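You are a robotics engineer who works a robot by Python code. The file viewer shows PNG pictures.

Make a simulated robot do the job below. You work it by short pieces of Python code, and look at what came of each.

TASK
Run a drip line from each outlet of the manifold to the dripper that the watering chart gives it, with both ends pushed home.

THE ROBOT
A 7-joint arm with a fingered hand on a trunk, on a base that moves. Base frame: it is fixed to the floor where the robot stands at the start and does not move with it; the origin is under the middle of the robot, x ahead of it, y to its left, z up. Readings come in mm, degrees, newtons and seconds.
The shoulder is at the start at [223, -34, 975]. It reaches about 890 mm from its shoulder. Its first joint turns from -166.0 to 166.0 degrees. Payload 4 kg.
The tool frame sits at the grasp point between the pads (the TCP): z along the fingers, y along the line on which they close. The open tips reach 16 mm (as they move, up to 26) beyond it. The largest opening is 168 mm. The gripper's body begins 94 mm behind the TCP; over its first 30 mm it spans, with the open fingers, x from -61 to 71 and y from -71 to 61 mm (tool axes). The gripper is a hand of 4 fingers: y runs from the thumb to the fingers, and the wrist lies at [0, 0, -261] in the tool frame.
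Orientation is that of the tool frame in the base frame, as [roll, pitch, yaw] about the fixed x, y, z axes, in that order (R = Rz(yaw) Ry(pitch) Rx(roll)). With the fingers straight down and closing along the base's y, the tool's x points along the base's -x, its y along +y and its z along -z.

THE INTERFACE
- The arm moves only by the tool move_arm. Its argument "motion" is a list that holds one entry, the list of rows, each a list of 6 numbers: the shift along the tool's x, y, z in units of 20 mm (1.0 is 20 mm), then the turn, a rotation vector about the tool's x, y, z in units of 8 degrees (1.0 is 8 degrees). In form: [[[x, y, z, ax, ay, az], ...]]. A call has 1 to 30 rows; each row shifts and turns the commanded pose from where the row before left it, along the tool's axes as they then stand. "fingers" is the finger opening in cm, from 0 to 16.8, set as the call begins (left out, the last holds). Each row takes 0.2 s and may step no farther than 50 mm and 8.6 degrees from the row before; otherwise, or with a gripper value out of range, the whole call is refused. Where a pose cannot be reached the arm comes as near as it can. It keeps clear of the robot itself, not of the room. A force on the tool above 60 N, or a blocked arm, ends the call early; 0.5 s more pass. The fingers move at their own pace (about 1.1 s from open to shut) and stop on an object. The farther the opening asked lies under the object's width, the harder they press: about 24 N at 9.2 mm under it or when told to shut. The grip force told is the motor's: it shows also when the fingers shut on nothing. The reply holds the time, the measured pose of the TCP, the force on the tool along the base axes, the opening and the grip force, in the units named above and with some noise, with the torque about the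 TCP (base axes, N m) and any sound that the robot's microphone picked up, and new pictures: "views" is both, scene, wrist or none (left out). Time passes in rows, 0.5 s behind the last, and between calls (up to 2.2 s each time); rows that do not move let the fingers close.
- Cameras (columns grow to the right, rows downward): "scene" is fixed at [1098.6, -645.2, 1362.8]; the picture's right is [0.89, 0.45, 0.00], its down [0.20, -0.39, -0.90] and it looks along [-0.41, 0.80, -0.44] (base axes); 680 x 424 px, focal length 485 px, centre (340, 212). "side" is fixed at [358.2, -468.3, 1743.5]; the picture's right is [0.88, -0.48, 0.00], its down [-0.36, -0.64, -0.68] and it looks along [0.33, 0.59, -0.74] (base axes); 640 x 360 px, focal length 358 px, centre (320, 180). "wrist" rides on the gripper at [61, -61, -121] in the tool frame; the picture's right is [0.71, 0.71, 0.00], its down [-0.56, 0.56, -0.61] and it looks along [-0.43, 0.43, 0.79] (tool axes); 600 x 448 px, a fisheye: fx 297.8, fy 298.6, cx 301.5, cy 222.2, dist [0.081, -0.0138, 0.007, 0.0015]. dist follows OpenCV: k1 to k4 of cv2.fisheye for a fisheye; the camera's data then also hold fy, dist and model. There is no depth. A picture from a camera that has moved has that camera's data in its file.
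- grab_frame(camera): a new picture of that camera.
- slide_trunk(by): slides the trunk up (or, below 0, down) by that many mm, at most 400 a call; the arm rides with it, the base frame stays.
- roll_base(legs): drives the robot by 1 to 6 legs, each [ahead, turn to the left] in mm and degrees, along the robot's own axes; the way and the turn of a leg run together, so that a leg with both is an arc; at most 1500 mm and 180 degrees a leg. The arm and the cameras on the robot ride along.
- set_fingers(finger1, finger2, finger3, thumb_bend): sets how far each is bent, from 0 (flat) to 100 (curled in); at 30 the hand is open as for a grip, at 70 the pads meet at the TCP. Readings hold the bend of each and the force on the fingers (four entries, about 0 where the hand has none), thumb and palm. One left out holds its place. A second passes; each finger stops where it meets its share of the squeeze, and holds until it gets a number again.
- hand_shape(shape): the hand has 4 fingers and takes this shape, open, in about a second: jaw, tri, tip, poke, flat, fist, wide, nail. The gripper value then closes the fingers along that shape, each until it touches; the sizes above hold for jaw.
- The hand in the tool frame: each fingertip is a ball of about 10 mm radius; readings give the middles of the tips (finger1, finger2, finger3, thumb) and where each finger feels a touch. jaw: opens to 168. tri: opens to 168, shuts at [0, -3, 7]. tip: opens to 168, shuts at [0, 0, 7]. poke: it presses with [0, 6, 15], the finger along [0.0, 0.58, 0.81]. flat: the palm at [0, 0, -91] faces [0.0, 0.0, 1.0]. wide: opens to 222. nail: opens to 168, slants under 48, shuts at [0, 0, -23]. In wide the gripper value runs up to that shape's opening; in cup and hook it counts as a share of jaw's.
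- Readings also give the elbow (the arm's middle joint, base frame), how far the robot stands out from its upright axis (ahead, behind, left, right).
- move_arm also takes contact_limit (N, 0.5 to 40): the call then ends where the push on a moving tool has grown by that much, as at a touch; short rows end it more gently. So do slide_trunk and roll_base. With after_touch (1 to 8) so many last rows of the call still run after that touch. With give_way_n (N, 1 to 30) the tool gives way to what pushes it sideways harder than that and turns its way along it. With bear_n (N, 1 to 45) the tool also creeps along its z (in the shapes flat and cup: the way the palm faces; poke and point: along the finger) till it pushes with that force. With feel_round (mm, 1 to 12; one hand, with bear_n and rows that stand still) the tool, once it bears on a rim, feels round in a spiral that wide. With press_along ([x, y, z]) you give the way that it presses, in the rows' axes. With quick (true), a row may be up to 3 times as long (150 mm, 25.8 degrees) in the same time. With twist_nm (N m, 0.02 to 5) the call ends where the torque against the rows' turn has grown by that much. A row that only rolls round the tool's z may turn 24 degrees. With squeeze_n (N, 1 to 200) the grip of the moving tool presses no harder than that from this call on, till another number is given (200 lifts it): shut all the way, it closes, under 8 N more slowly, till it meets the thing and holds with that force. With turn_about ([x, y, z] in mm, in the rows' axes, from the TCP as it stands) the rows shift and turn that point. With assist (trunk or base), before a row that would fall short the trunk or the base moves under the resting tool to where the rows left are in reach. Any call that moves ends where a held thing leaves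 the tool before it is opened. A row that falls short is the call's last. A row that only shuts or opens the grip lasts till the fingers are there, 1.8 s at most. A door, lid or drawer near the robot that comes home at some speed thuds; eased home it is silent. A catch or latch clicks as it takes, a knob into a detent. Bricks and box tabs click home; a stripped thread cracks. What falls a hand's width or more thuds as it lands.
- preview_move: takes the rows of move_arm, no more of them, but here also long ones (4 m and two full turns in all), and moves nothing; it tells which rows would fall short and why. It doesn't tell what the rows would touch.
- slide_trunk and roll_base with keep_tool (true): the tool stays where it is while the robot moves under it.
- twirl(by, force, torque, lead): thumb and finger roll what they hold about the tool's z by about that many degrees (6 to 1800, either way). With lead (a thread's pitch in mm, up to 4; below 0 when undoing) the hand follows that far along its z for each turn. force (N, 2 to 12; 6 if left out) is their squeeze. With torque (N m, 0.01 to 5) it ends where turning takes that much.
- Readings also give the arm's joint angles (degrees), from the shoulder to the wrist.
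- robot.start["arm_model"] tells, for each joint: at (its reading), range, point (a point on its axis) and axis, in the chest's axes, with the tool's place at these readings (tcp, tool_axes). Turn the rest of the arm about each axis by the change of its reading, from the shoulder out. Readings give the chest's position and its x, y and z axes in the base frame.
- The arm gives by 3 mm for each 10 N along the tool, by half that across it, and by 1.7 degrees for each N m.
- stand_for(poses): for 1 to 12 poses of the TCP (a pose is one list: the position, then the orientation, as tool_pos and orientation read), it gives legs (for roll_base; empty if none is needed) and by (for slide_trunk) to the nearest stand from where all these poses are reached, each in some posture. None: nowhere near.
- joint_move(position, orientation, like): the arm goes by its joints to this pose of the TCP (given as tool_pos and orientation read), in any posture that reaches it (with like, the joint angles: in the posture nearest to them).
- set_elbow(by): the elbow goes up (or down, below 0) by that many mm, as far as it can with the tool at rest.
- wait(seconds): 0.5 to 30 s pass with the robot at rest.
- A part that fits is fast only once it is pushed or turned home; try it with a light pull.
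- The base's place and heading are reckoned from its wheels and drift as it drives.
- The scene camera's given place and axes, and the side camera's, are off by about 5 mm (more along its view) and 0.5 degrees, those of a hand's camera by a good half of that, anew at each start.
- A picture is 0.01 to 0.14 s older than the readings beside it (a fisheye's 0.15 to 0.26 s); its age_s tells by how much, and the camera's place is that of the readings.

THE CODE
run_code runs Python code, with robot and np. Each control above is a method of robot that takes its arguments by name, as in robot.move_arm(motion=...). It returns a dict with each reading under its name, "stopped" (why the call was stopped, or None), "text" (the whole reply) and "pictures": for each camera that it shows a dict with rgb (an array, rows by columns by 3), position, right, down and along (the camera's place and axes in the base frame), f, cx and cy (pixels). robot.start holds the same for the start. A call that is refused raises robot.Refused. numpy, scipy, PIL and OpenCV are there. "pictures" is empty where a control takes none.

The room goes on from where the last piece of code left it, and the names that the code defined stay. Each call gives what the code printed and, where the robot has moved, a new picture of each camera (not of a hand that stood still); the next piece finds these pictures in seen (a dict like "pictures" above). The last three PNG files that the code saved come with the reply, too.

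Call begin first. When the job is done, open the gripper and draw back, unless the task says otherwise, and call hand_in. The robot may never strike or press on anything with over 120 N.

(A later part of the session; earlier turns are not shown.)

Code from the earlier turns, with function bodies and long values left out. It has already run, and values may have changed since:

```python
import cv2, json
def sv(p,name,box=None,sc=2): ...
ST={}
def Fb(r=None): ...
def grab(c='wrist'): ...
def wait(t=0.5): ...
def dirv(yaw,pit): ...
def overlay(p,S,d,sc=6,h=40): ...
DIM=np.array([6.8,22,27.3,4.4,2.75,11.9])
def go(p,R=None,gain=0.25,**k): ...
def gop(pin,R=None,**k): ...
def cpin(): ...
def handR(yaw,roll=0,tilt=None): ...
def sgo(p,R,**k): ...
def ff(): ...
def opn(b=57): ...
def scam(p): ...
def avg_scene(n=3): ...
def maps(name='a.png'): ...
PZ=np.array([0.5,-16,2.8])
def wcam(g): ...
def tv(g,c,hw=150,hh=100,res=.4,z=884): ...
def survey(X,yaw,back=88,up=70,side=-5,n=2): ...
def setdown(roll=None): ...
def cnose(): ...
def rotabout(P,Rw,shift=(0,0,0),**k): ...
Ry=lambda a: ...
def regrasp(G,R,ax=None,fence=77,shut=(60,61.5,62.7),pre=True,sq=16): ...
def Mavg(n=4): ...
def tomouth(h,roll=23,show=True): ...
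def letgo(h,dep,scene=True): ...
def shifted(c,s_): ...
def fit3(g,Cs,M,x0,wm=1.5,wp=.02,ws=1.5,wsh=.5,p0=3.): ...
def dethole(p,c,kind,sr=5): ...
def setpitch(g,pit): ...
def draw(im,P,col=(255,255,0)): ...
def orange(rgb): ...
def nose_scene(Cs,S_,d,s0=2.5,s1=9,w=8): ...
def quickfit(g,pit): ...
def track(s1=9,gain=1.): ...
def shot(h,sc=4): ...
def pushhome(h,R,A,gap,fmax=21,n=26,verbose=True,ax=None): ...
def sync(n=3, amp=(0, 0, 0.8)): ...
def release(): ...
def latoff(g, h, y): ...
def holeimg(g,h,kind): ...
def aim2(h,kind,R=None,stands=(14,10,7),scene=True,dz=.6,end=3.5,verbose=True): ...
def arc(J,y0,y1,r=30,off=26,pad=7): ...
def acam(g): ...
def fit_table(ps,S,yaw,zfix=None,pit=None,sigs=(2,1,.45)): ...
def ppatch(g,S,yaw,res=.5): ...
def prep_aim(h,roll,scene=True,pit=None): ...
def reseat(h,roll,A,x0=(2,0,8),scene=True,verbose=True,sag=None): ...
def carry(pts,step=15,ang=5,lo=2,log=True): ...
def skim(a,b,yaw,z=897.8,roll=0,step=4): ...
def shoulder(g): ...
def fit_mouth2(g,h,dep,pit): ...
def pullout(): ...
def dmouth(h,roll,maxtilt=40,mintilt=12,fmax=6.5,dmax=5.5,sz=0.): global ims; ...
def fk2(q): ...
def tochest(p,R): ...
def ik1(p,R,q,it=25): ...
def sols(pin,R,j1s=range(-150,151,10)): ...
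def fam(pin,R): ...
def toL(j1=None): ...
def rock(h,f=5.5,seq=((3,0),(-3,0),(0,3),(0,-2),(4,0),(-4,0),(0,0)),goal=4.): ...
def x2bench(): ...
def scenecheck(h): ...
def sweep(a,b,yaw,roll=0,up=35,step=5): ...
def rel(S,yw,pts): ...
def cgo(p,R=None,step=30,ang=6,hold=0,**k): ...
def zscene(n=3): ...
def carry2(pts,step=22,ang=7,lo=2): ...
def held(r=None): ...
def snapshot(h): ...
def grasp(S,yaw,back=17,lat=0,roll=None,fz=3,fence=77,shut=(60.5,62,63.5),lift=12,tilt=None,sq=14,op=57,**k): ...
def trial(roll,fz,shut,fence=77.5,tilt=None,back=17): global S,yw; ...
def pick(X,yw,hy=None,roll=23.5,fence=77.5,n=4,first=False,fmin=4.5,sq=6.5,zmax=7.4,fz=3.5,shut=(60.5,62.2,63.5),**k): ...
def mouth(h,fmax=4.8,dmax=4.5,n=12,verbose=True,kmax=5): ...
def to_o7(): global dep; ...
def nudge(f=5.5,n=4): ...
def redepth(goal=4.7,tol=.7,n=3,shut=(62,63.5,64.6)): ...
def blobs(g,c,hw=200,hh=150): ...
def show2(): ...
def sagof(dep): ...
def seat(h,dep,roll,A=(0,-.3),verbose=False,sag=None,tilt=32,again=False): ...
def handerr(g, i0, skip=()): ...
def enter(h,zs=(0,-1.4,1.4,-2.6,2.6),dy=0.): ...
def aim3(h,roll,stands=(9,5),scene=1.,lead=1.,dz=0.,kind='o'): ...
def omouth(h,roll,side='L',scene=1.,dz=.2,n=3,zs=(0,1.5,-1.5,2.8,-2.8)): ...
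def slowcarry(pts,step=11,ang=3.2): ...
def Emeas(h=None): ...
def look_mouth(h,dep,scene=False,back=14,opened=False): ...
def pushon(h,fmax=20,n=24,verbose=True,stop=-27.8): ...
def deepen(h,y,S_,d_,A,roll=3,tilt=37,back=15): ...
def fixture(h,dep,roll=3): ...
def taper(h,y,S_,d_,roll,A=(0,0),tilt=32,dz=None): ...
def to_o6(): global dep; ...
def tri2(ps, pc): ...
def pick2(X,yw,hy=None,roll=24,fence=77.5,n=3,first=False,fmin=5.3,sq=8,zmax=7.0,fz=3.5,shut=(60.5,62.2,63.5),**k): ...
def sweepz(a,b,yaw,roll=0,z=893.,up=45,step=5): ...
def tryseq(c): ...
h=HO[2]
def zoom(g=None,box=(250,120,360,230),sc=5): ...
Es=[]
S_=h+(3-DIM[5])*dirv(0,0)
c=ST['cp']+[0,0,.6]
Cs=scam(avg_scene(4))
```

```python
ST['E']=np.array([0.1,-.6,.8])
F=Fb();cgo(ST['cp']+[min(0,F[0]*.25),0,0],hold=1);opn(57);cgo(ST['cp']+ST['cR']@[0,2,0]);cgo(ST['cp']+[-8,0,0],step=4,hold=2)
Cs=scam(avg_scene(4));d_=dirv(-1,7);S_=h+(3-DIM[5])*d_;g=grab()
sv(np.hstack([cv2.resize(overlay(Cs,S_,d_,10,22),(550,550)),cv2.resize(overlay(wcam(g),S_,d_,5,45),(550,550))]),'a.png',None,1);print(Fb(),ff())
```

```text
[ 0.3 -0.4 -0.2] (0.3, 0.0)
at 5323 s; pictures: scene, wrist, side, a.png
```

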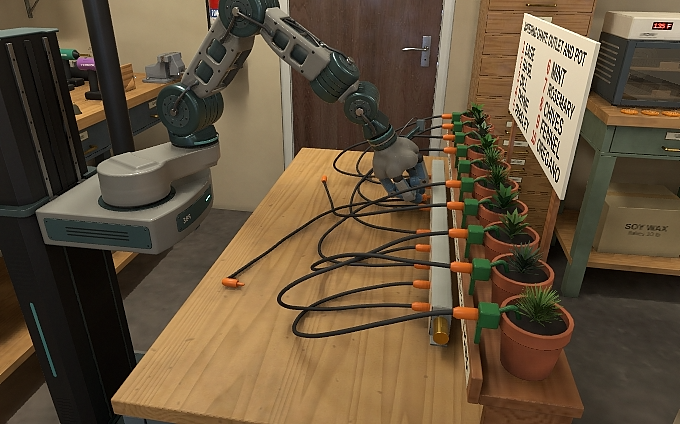

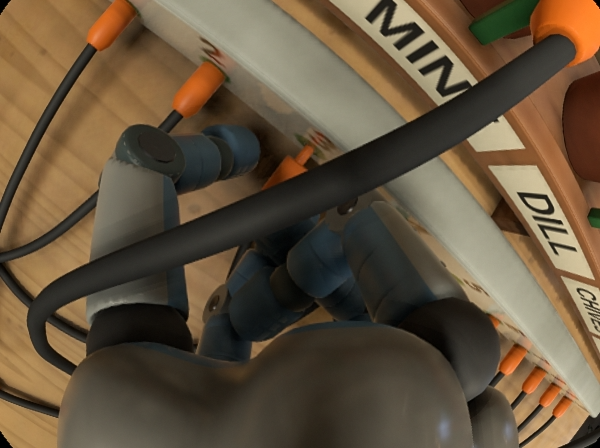

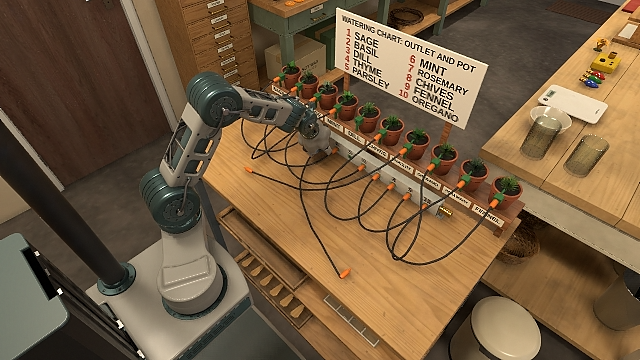

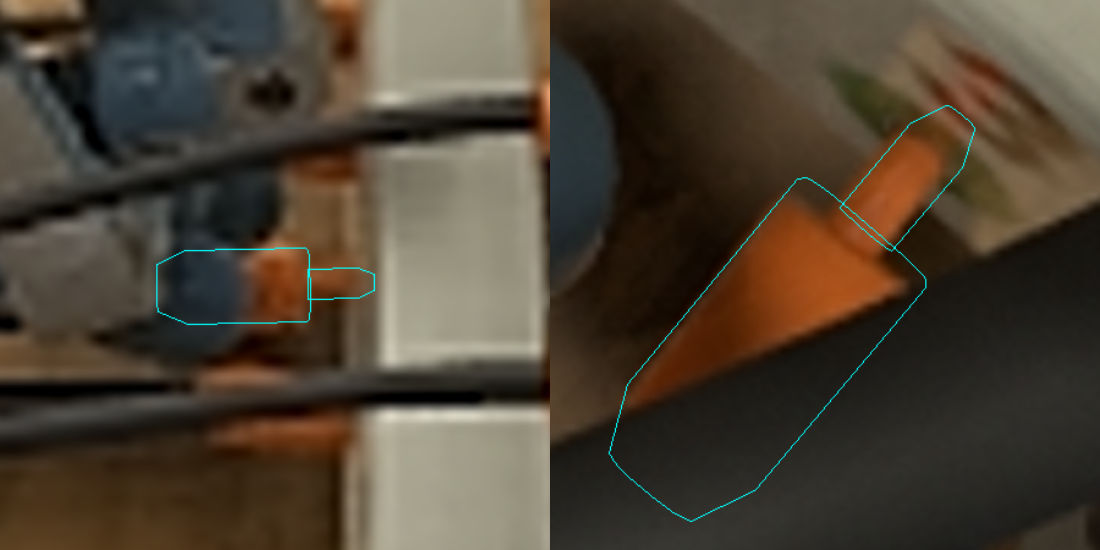

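```python
y=np.array([2.8,-1,6.]);d_=dirv(y[1],y[2]);S_=h+(y[0]-DIM[5])*d_
okd=deepen(h,y,S_,d_,(0,0),roll=8,tilt=36,back=17);print(okd,ff(),Fb(),Mavg(3))
Cs=scam(avg_scene(4));g=grab()
sv(np.hstack([cv2.resize(overlay(Cs,S_,d_,10,22),(550,550)),zoom(g)]),'a.png',None,1)
```

```text
touch None (0.1, 0.3) [-0.6  0.1 -0.2]
False (0.1, 0.3) [-0.6  0.1 -0.2] None
at 5337 s; pictures: scene, wrist, side, a.png
```

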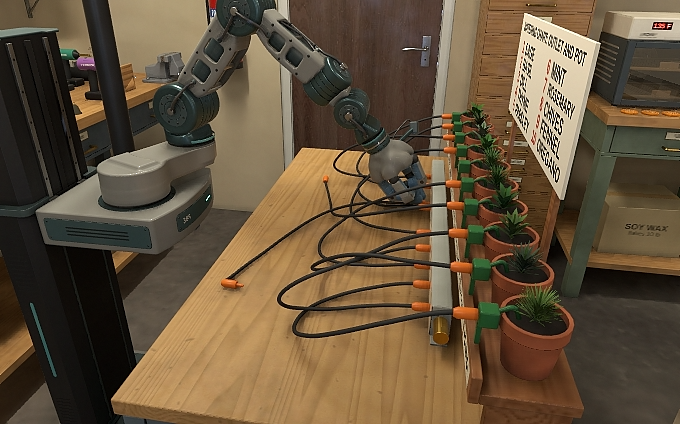

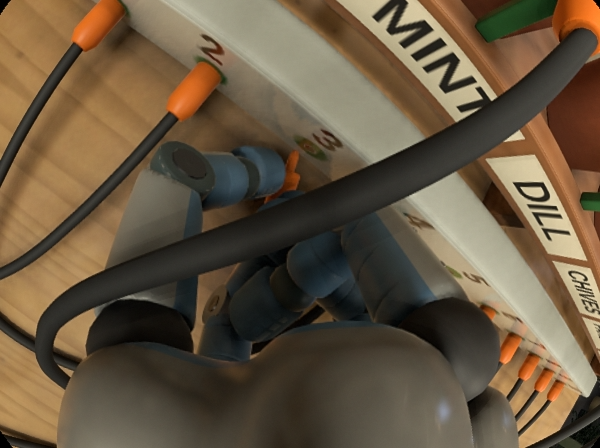

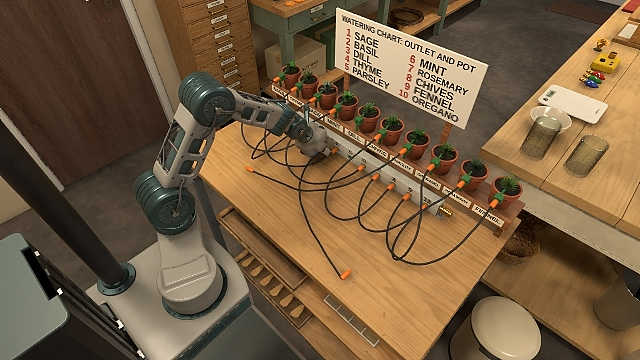

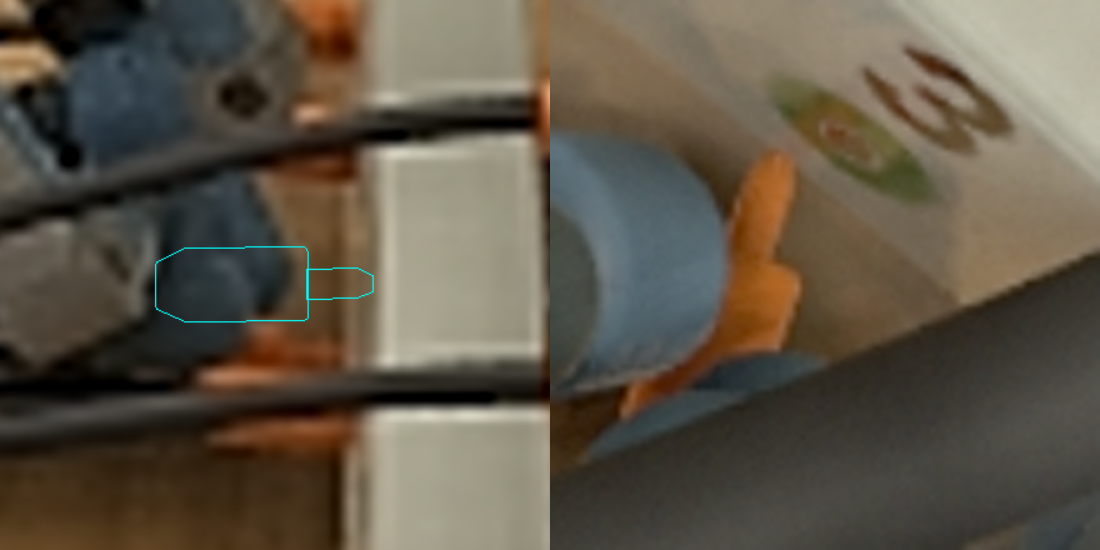

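```python
opn(57);gop([850,108,918],handR(0,10),step=8);gop([830,38,930],handR(0,10),step=12);gop([815,35,1000],handR(0,10),step=15)
gop([790,40,1060],handR(0,10));wait(.5);g=grab();sv(tv(g,[780,60],170,150,.45),'b.png',None,1)
sgo([760,200,1130],handR(10,15));sgo([760,420,1130],handR(10,15));Cs,Ss=maps('a.png')
```

```text
at 5351 s; pictures: scene, wrist, side, b.png, a.png
```

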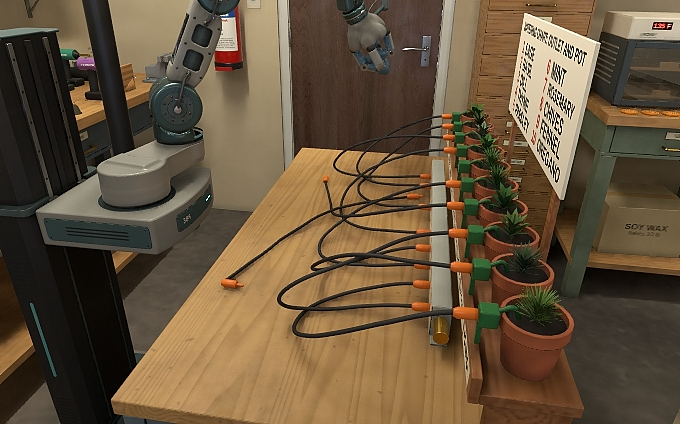

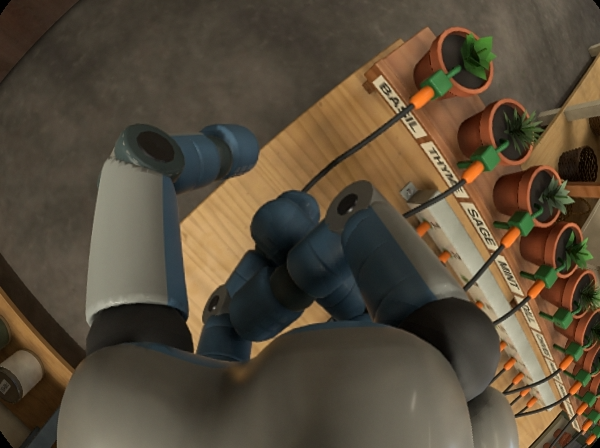

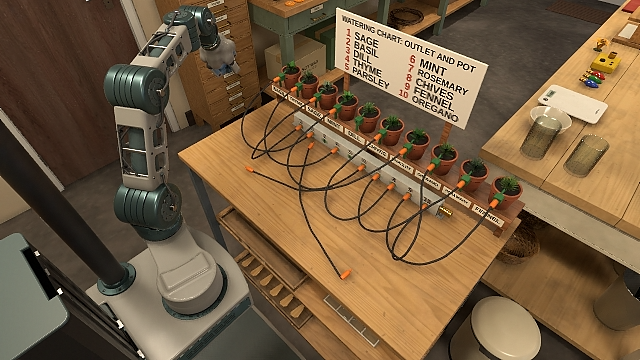

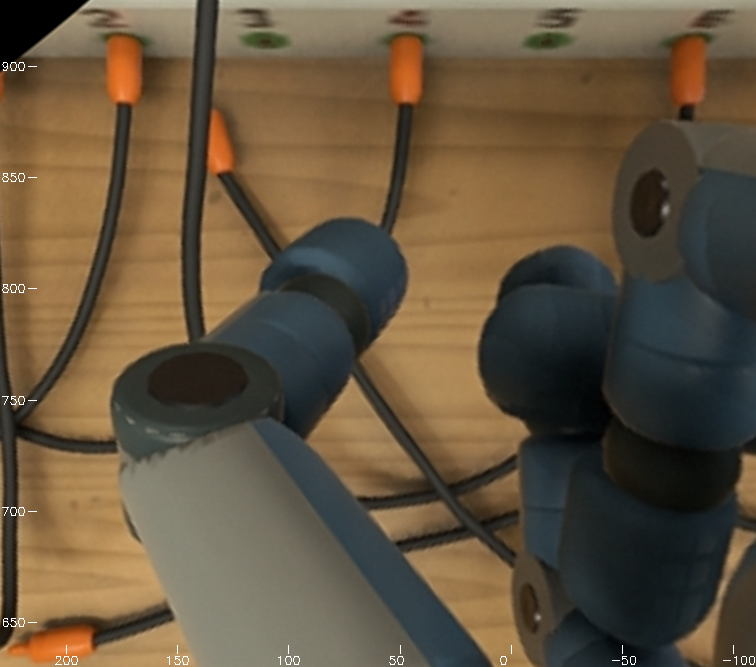

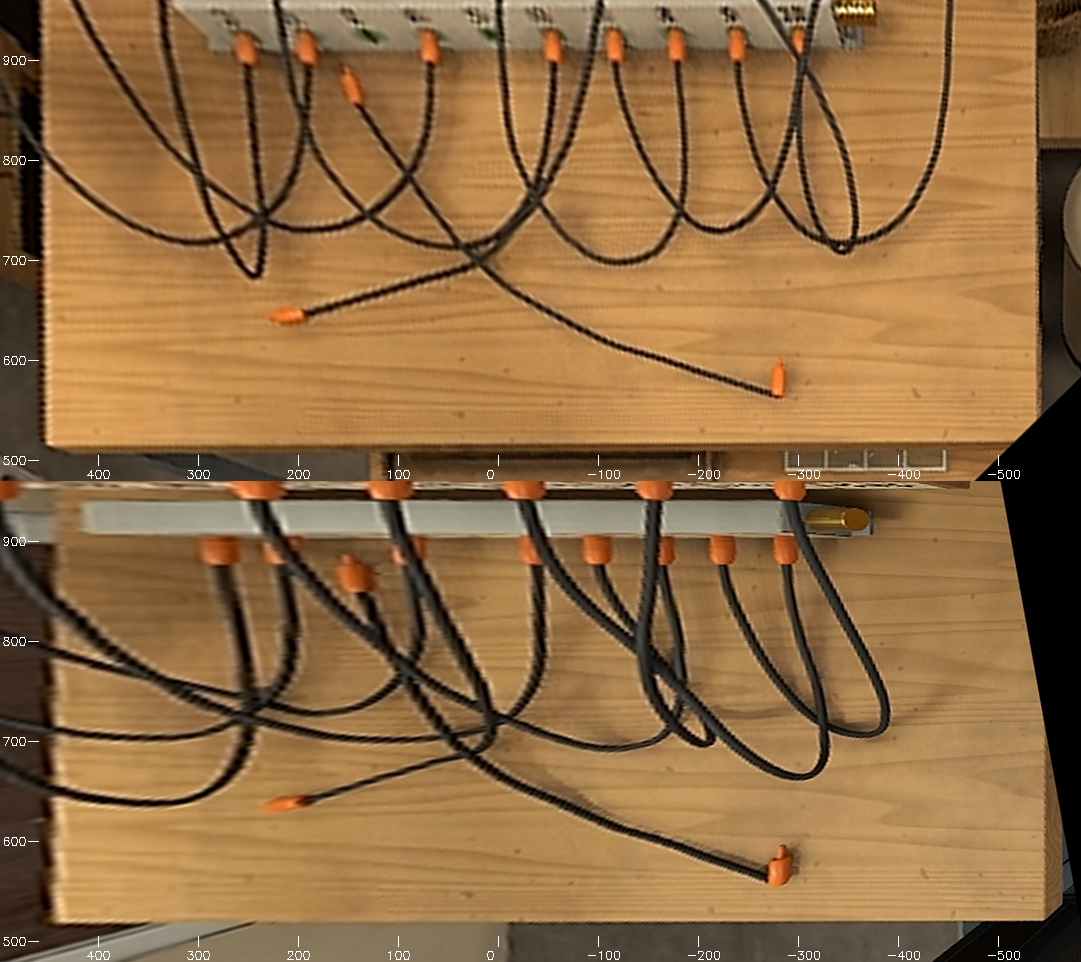

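```python
sgo([720,100,1130],handR(0,15));sgo([640,-180,1080],handR(-55,10));sgo([570,-200,985],handR(-70,15));print(ST['r']['joint angles'])
wait(.5);g=grab();bl=blobs(g,[580,-280],70,60);print(bl);sv(tv(g,[590,-260],110,90,.3),'b.png',None,1)
S_,y_=bl[0][0],bl[0][1];J=S_-27.3*dirv(y_,0)[:2];pts=arc(J,y_,-92,r=35,off=24,pad=9);print(J,np.round(pts))
```

```text
[-56.1, 126.0, -16.7, 145.5, -13.2, 19.3, 103.0]
[(array([ 585.8, -285.1]), np.float64(-1.5730083351274713), np.int32(1391))]
[ 558.5 -284.4] [[ 588. -266.]
 [ 593. -277.]
 [ 593. -289.]
 [ 589. -301.]
 [ 582. -310.]
 [ 572. -317.]]
at 5358 s; pictures: scene, wrist, side, b.png
```

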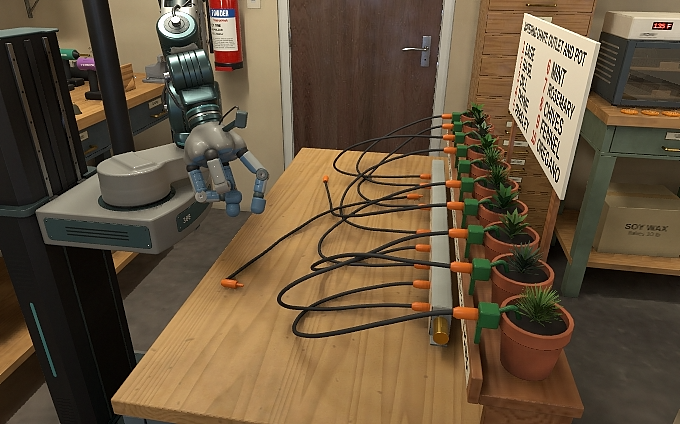

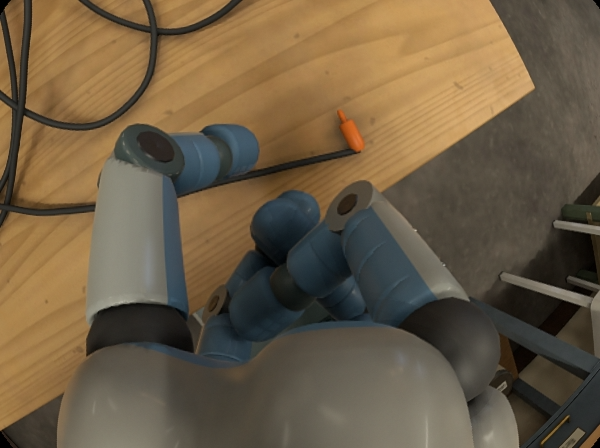

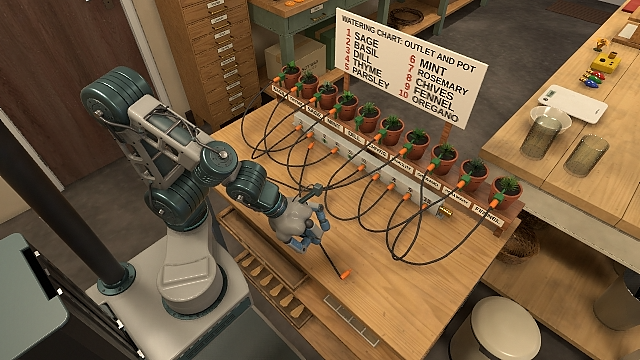

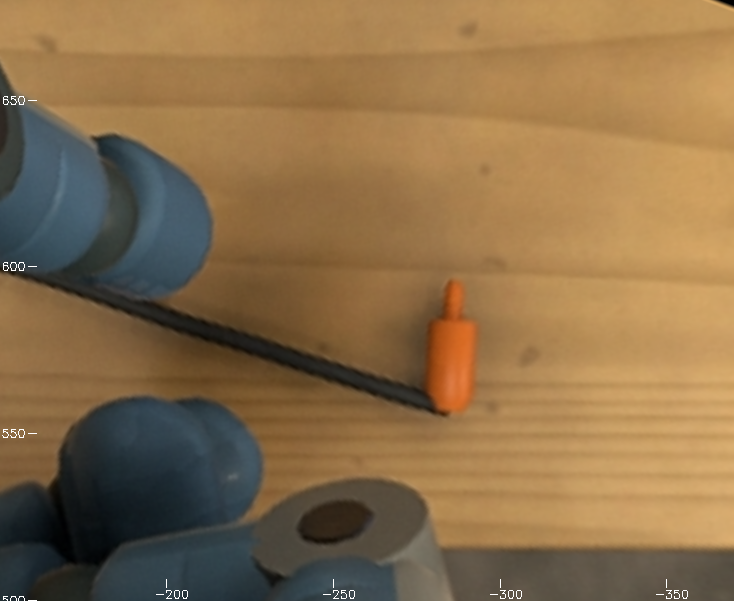

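```python
pts=[J+r_*dirv(a_,0)[:2] for r_,a_ in ((35,33),(32,18),(31,0),(31,-20),(31,-38),(31,-52))]
sweep(pts[0],pts[1:],-68,roll=-10,up=35)
sweep([548,-235],[[600,-245]],-68,roll=-5)
sgo([585,-215,980],handR(-80,18));wait(.5);g=grab();bl=blobs(g,[605,-300],80,60);print(bl)
S,yw,hy=survey(bl[0][0],max(bl[0][1],-100),up=55,back=55,side=-5);sv(ST['P'],'a.png',None,1.5)
```

```text
thumb z 892.6 892.9
thumb z 891.9 892.1
[(array([ 585.5, -319.4]), np.float64(-90.52441144226383), np.int32(1399))]
survey [ 584.  -315.6  886.3] -90.4 0.08 cable {33: np.float64(2.0), 43: np.float64(4.0), 53: np.float64(6.5), 63: np.float64(9.0), 73: np.float64(11.0)} hand yaw -90.4
at 5379 s; pictures: scene, wrist, side, a.png
```

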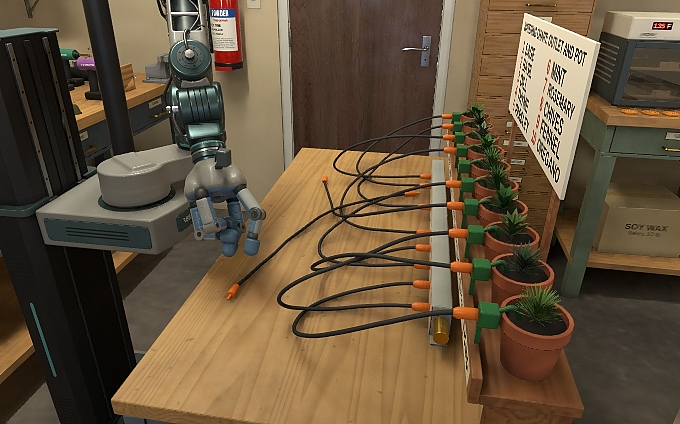

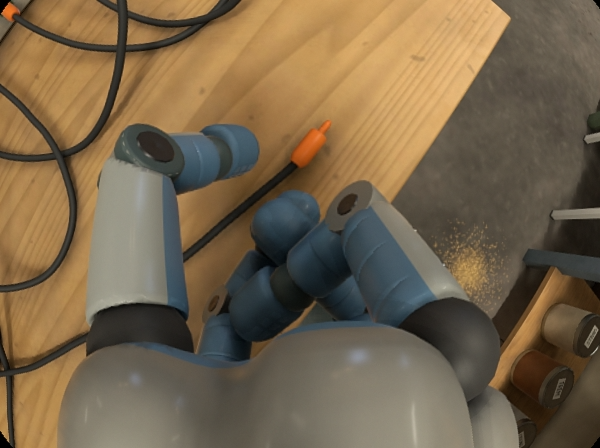

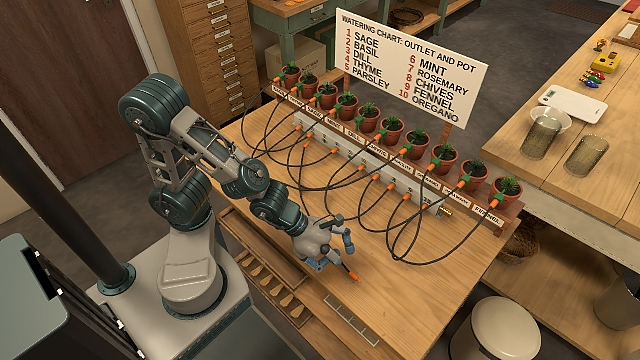

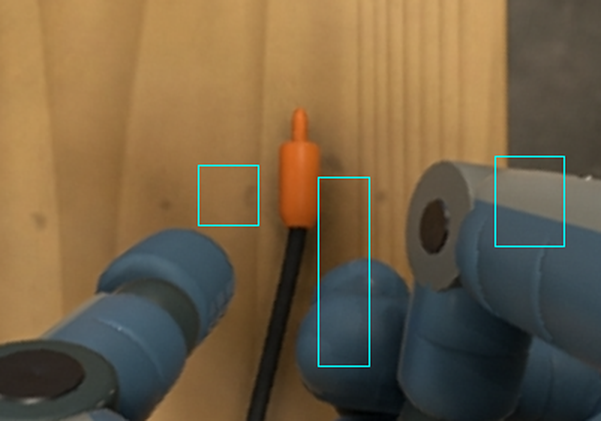

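```python
ok=pick2(S,yw,yw,n=4,zmax=7.3,fmin=4.5);print(ok,ff(),cpin(),ST['r']['joint angles'])
if ok:
    slowcarry([([584,-330,900],-92,23),([580,-420,900],-93,23),([578,-488,899],-92,23)],step=9)
    Cs=scam(grab('scene'));sv(tv(Cs,[700,-130],420,200,.75),'a.png',None,1)
```

```text
down 2.6 (3.5, 0.0) [888.6 896.1] shut 2.8 (5.0, 6.6) [889.  889.4] up (6.4, 5.9) [77.0, 63.0]
   hold [  2.   -5.9   1.8  -0.2 -18.6   6.6] (6.5, 6.0)
True (6.5, 6.0) [ 584.4 -298.8  894.6] [-51.3, 122.1, 13.9, 138.1, -8.9, -8.7, 118.8]
   c -92 (6.4, 5.8) [[2.3, -6.4, 2.1], [-0.4, -18.9, 7.2]]
   c -93 (6.5, 5.9) [[1.9, -5.9, 2.1], [0.2, -18.5, 6.4]]
   c -92 (6.5, 5.8) [[1.9, -6.0, 2.4], [0.6, -18.6, 6.5]]
at 5398 s; pictures: scene, wrist, side, a.png
```

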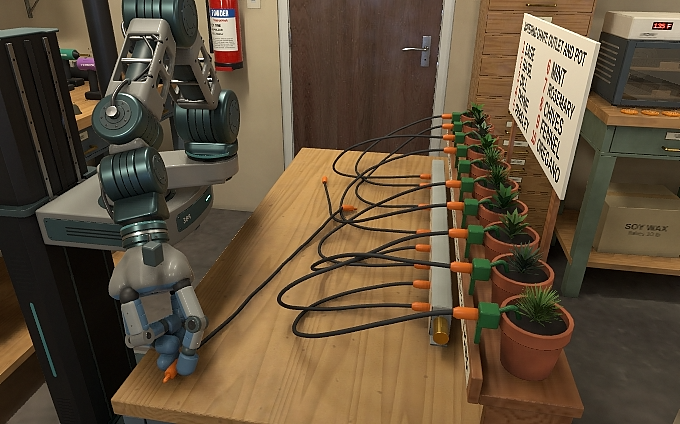

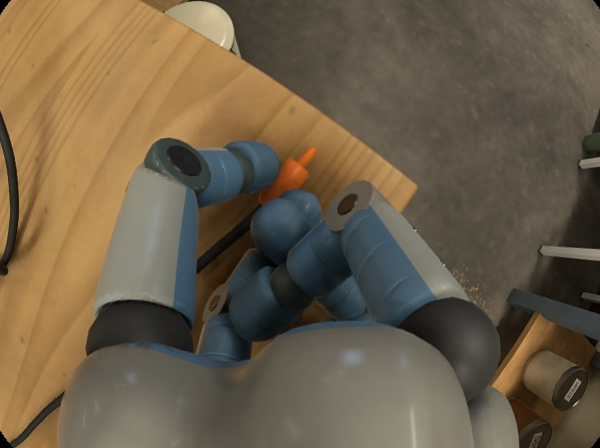

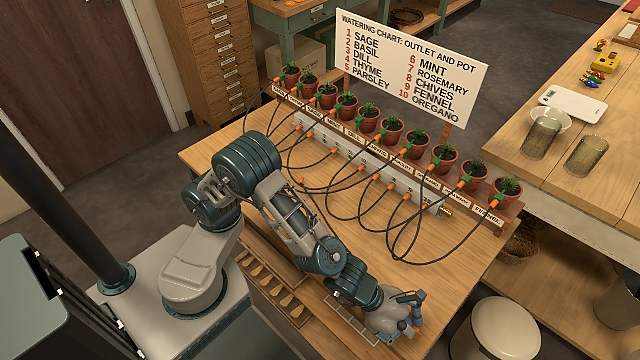

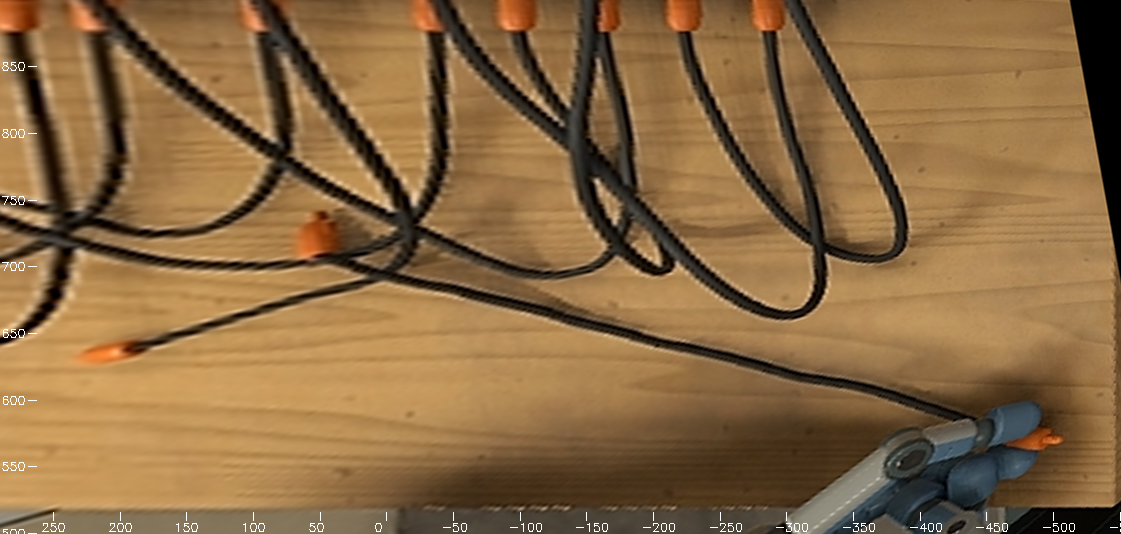

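```python
slowcarry([([565,-565,902],-95,23)],step=7)
Cs=scam(grab('scene'));sv(tv(Cs,[700,-130],420,200,.75),'a.png',None,1);print(Fb())
```

```text
c -95 (6.5, 5.9) [[2.0, -6.1, 2.4], [-0.5, -18.6, 6.7]]
[-0.4 -0.8 -0.6]
at 5401 s; pictures: scene, wrist, side, a.png
```

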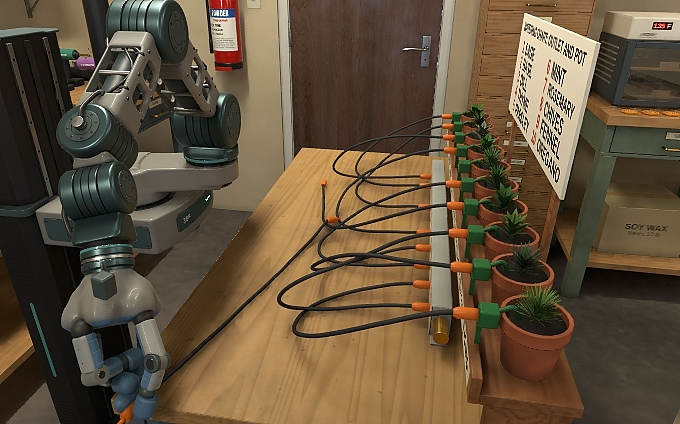

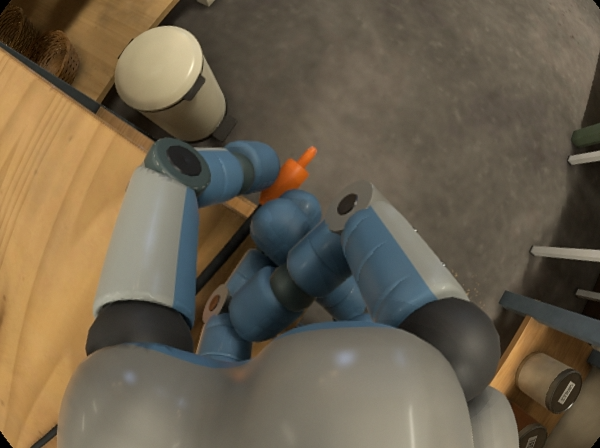

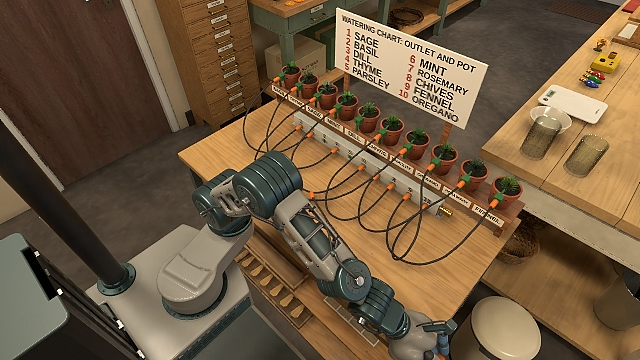

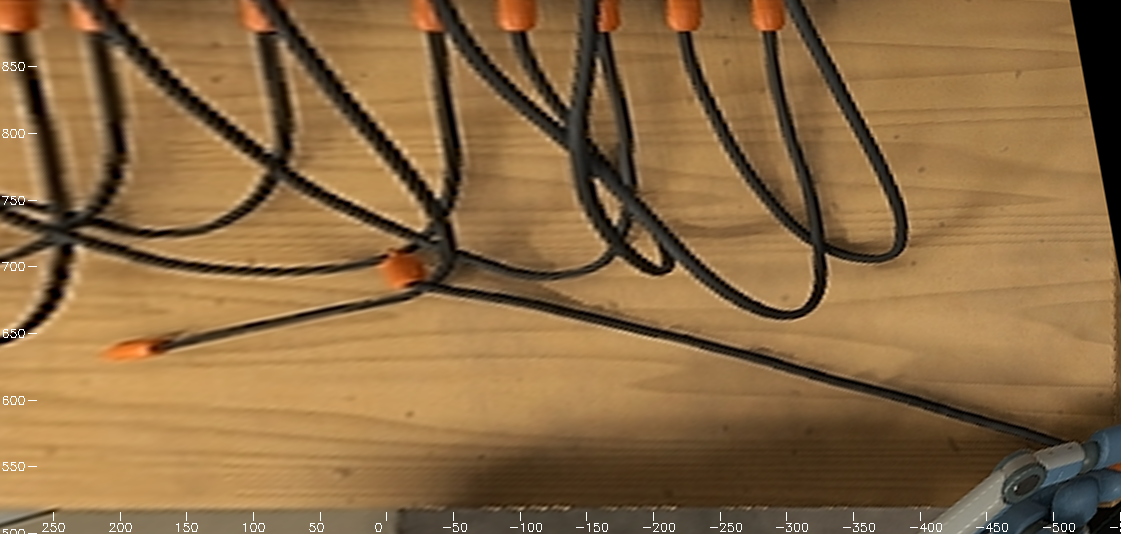

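```python
slowcarry([([540,-605,925],-97,23)],step=6)
Cs=scam(grab('scene'));sv(tv(Cs,[700,-130],420,200,.75),'a.png',None,1);print(Fb())
```

```text
c -97 (6.5, 5.8) [[1.5, -6.1, 1.8], [-0.7, -19.4, 7.4]]
[-0.2  0.1  0.8]
at 5404 s; pictures: scene, wrist, side, a.png
```

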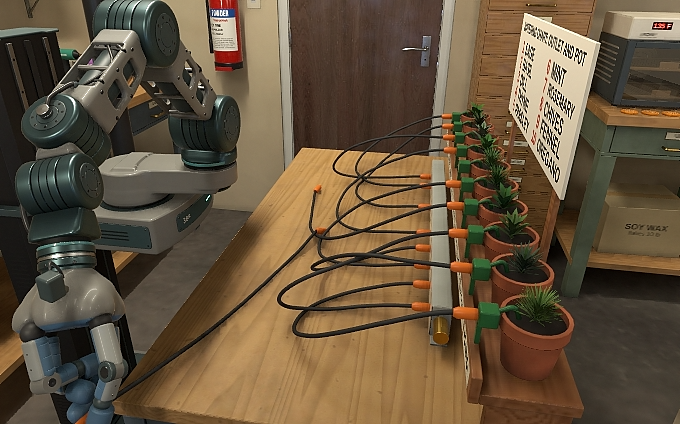

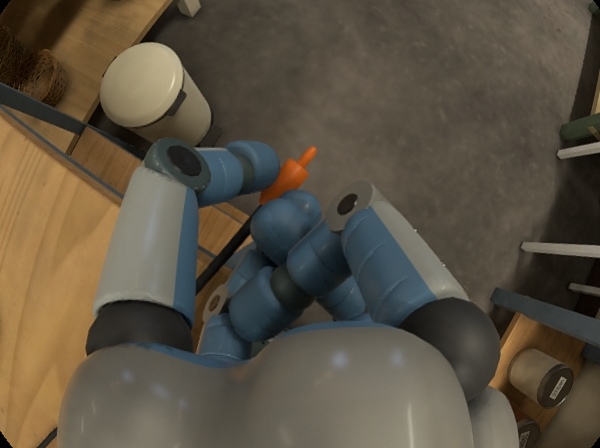

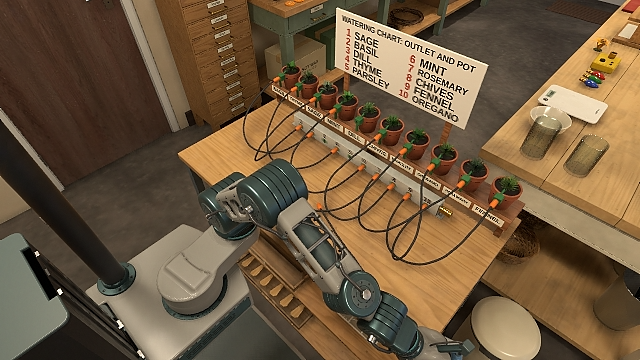

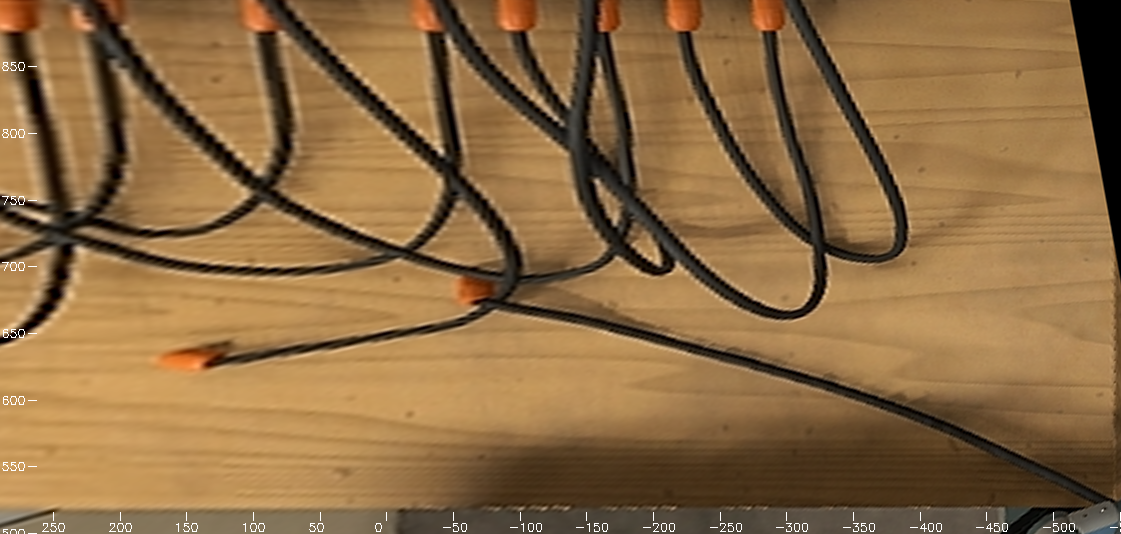

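```python
slowcarry([([535,-635,975],-97,23)],step=6)
Cs=scam(grab('scene'));sv(tv(Cs,[700,-130],420,200,.75),'a.png',None,1);print(Fb())
```

```text
c -97 (6.4, 5.8) [[1.9, -5.6, 2.6], [0.0, -18.9, 6.4]]
[0.6 0.1 0.2]
at 5407 s; pictures: scene, wrist, side, a.png
```

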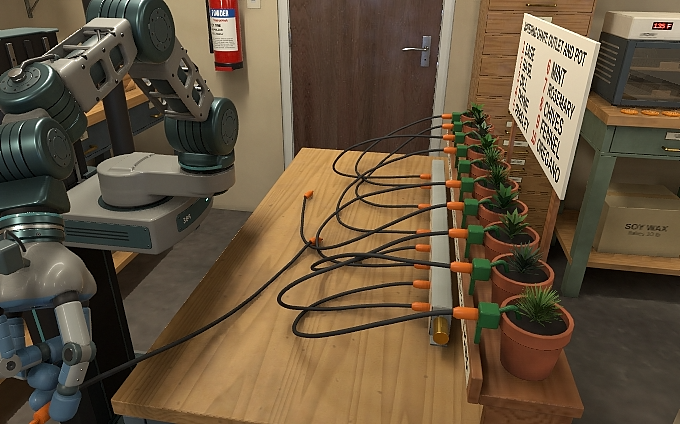

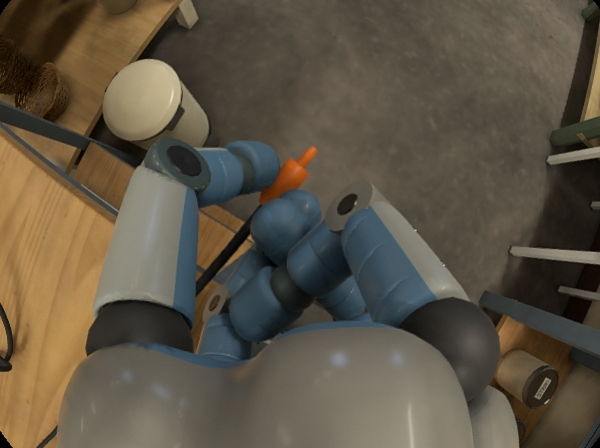

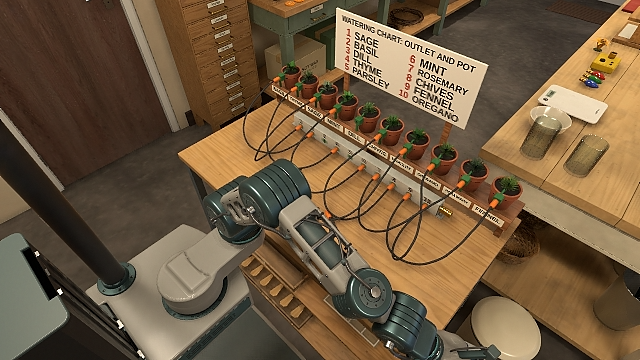

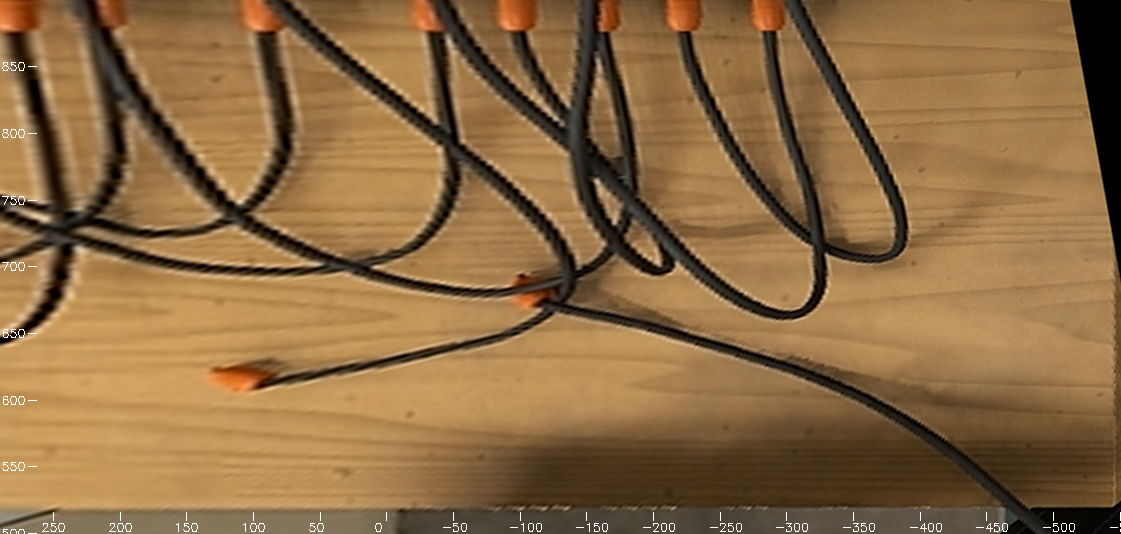

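```python
slowcarry([([600,-620,935],-90,23),([660,-600,912],-86,23),([650,-545,905],-86,23),([635,-485,902],-87,23)],step=9)
Cs=scam(grab('scene'));sv(tv(Cs,[700,-130],420,200,.75),'a.png',None,1);print(Fb())
```

```text
c -90 (6.5, 5.8) [[2.4, -6.2, 2.4], [0.2, -19.8, 7.0]]
   c -86 (6.5, 5.8) [[1.2, -7.2, 1.8], [-0.3, -19.2, 6.3]]
   c -86 (6.5, 5.7) [[1.5, -5.7, 2.0], [0.1, -18.7, 7.1]]
   c -87 (6.5, 5.7) [[1.0, -5.5, 1.9], [0.2, -19.7, 7.3]]
[ 0.5  0.3 -0.2]
at 5416 s; pictures: scene, wrist, side, a.png
```

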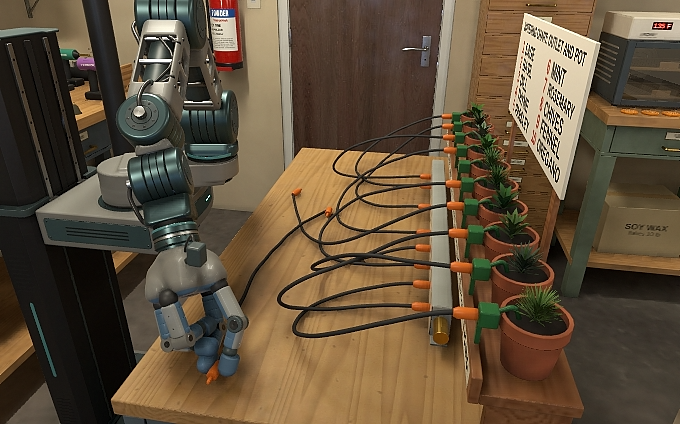

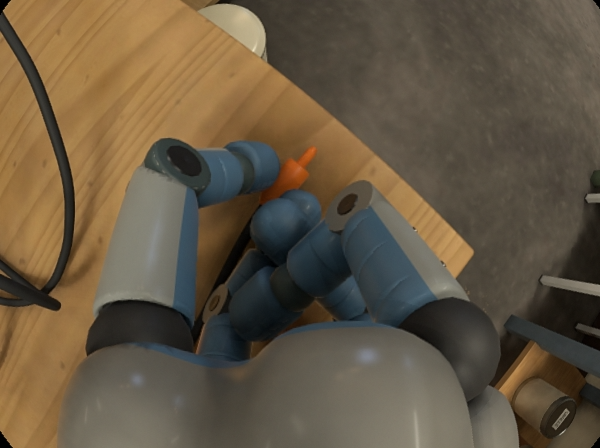

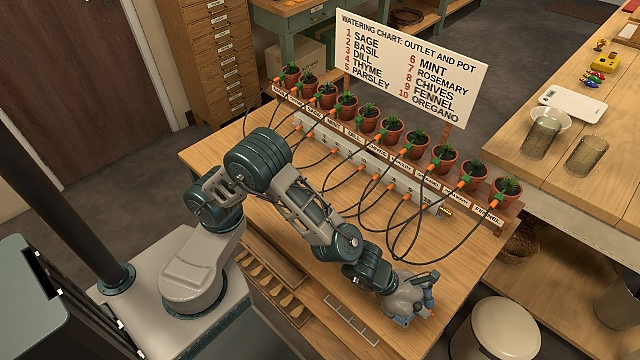

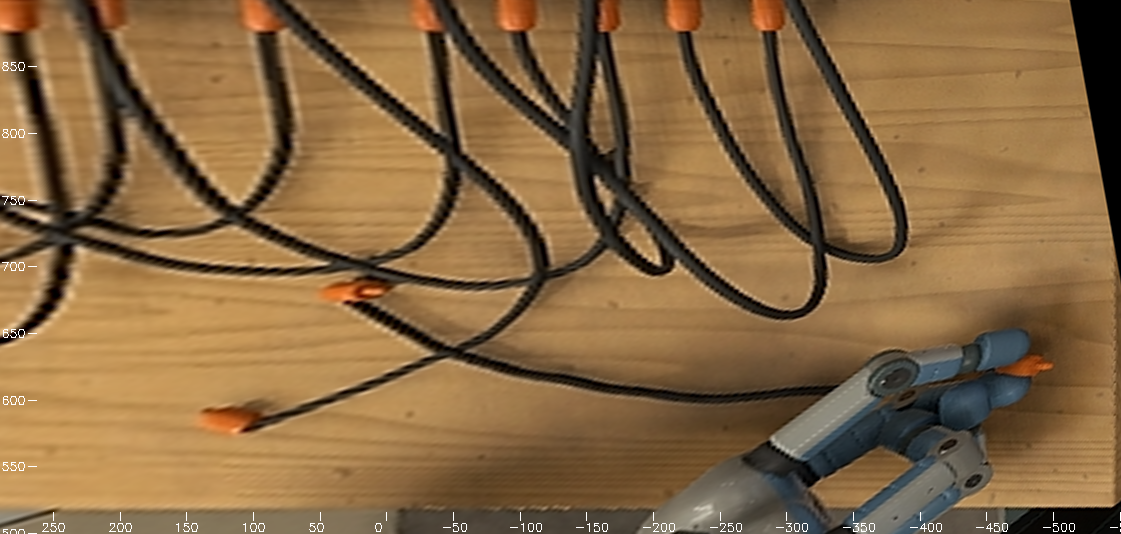

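```python
slowcarry([([625,-484,898],-82,24)],step=9);setdown();go(ST['cp']+[0,0,60])
sgo([630,-250,1070],handR(-50,10));sgo([680,-80,1110],handR(10,10));sgo([610,-20,1040],handR(60,15));print(ST['r']['joint angles'])
wait(.5);g=grab();print(blobs(g,[640,60],120,90));sv(tv(g,[640,20],170,120,.35),'b.png',None,1);Cs,Ss=maps('a.png')
```

```text
c -82 (6.5, 5.8) [[1.6, -6.4, 2.0], [0.1, -19.2, 7.5]]
[-34.0, 96.8, 7.6, 115.1, -77.1, 71.6, 44.1]
[(array([680.1,  10.9]), np.float64(-88.92429932688694), np.int32(1334)), (array([590.1, 120.8]), np.float64(73.33849343892659), np.int32(1334))]
at 5430 s; pictures: scene, wrist, side, b.png, a.png
```

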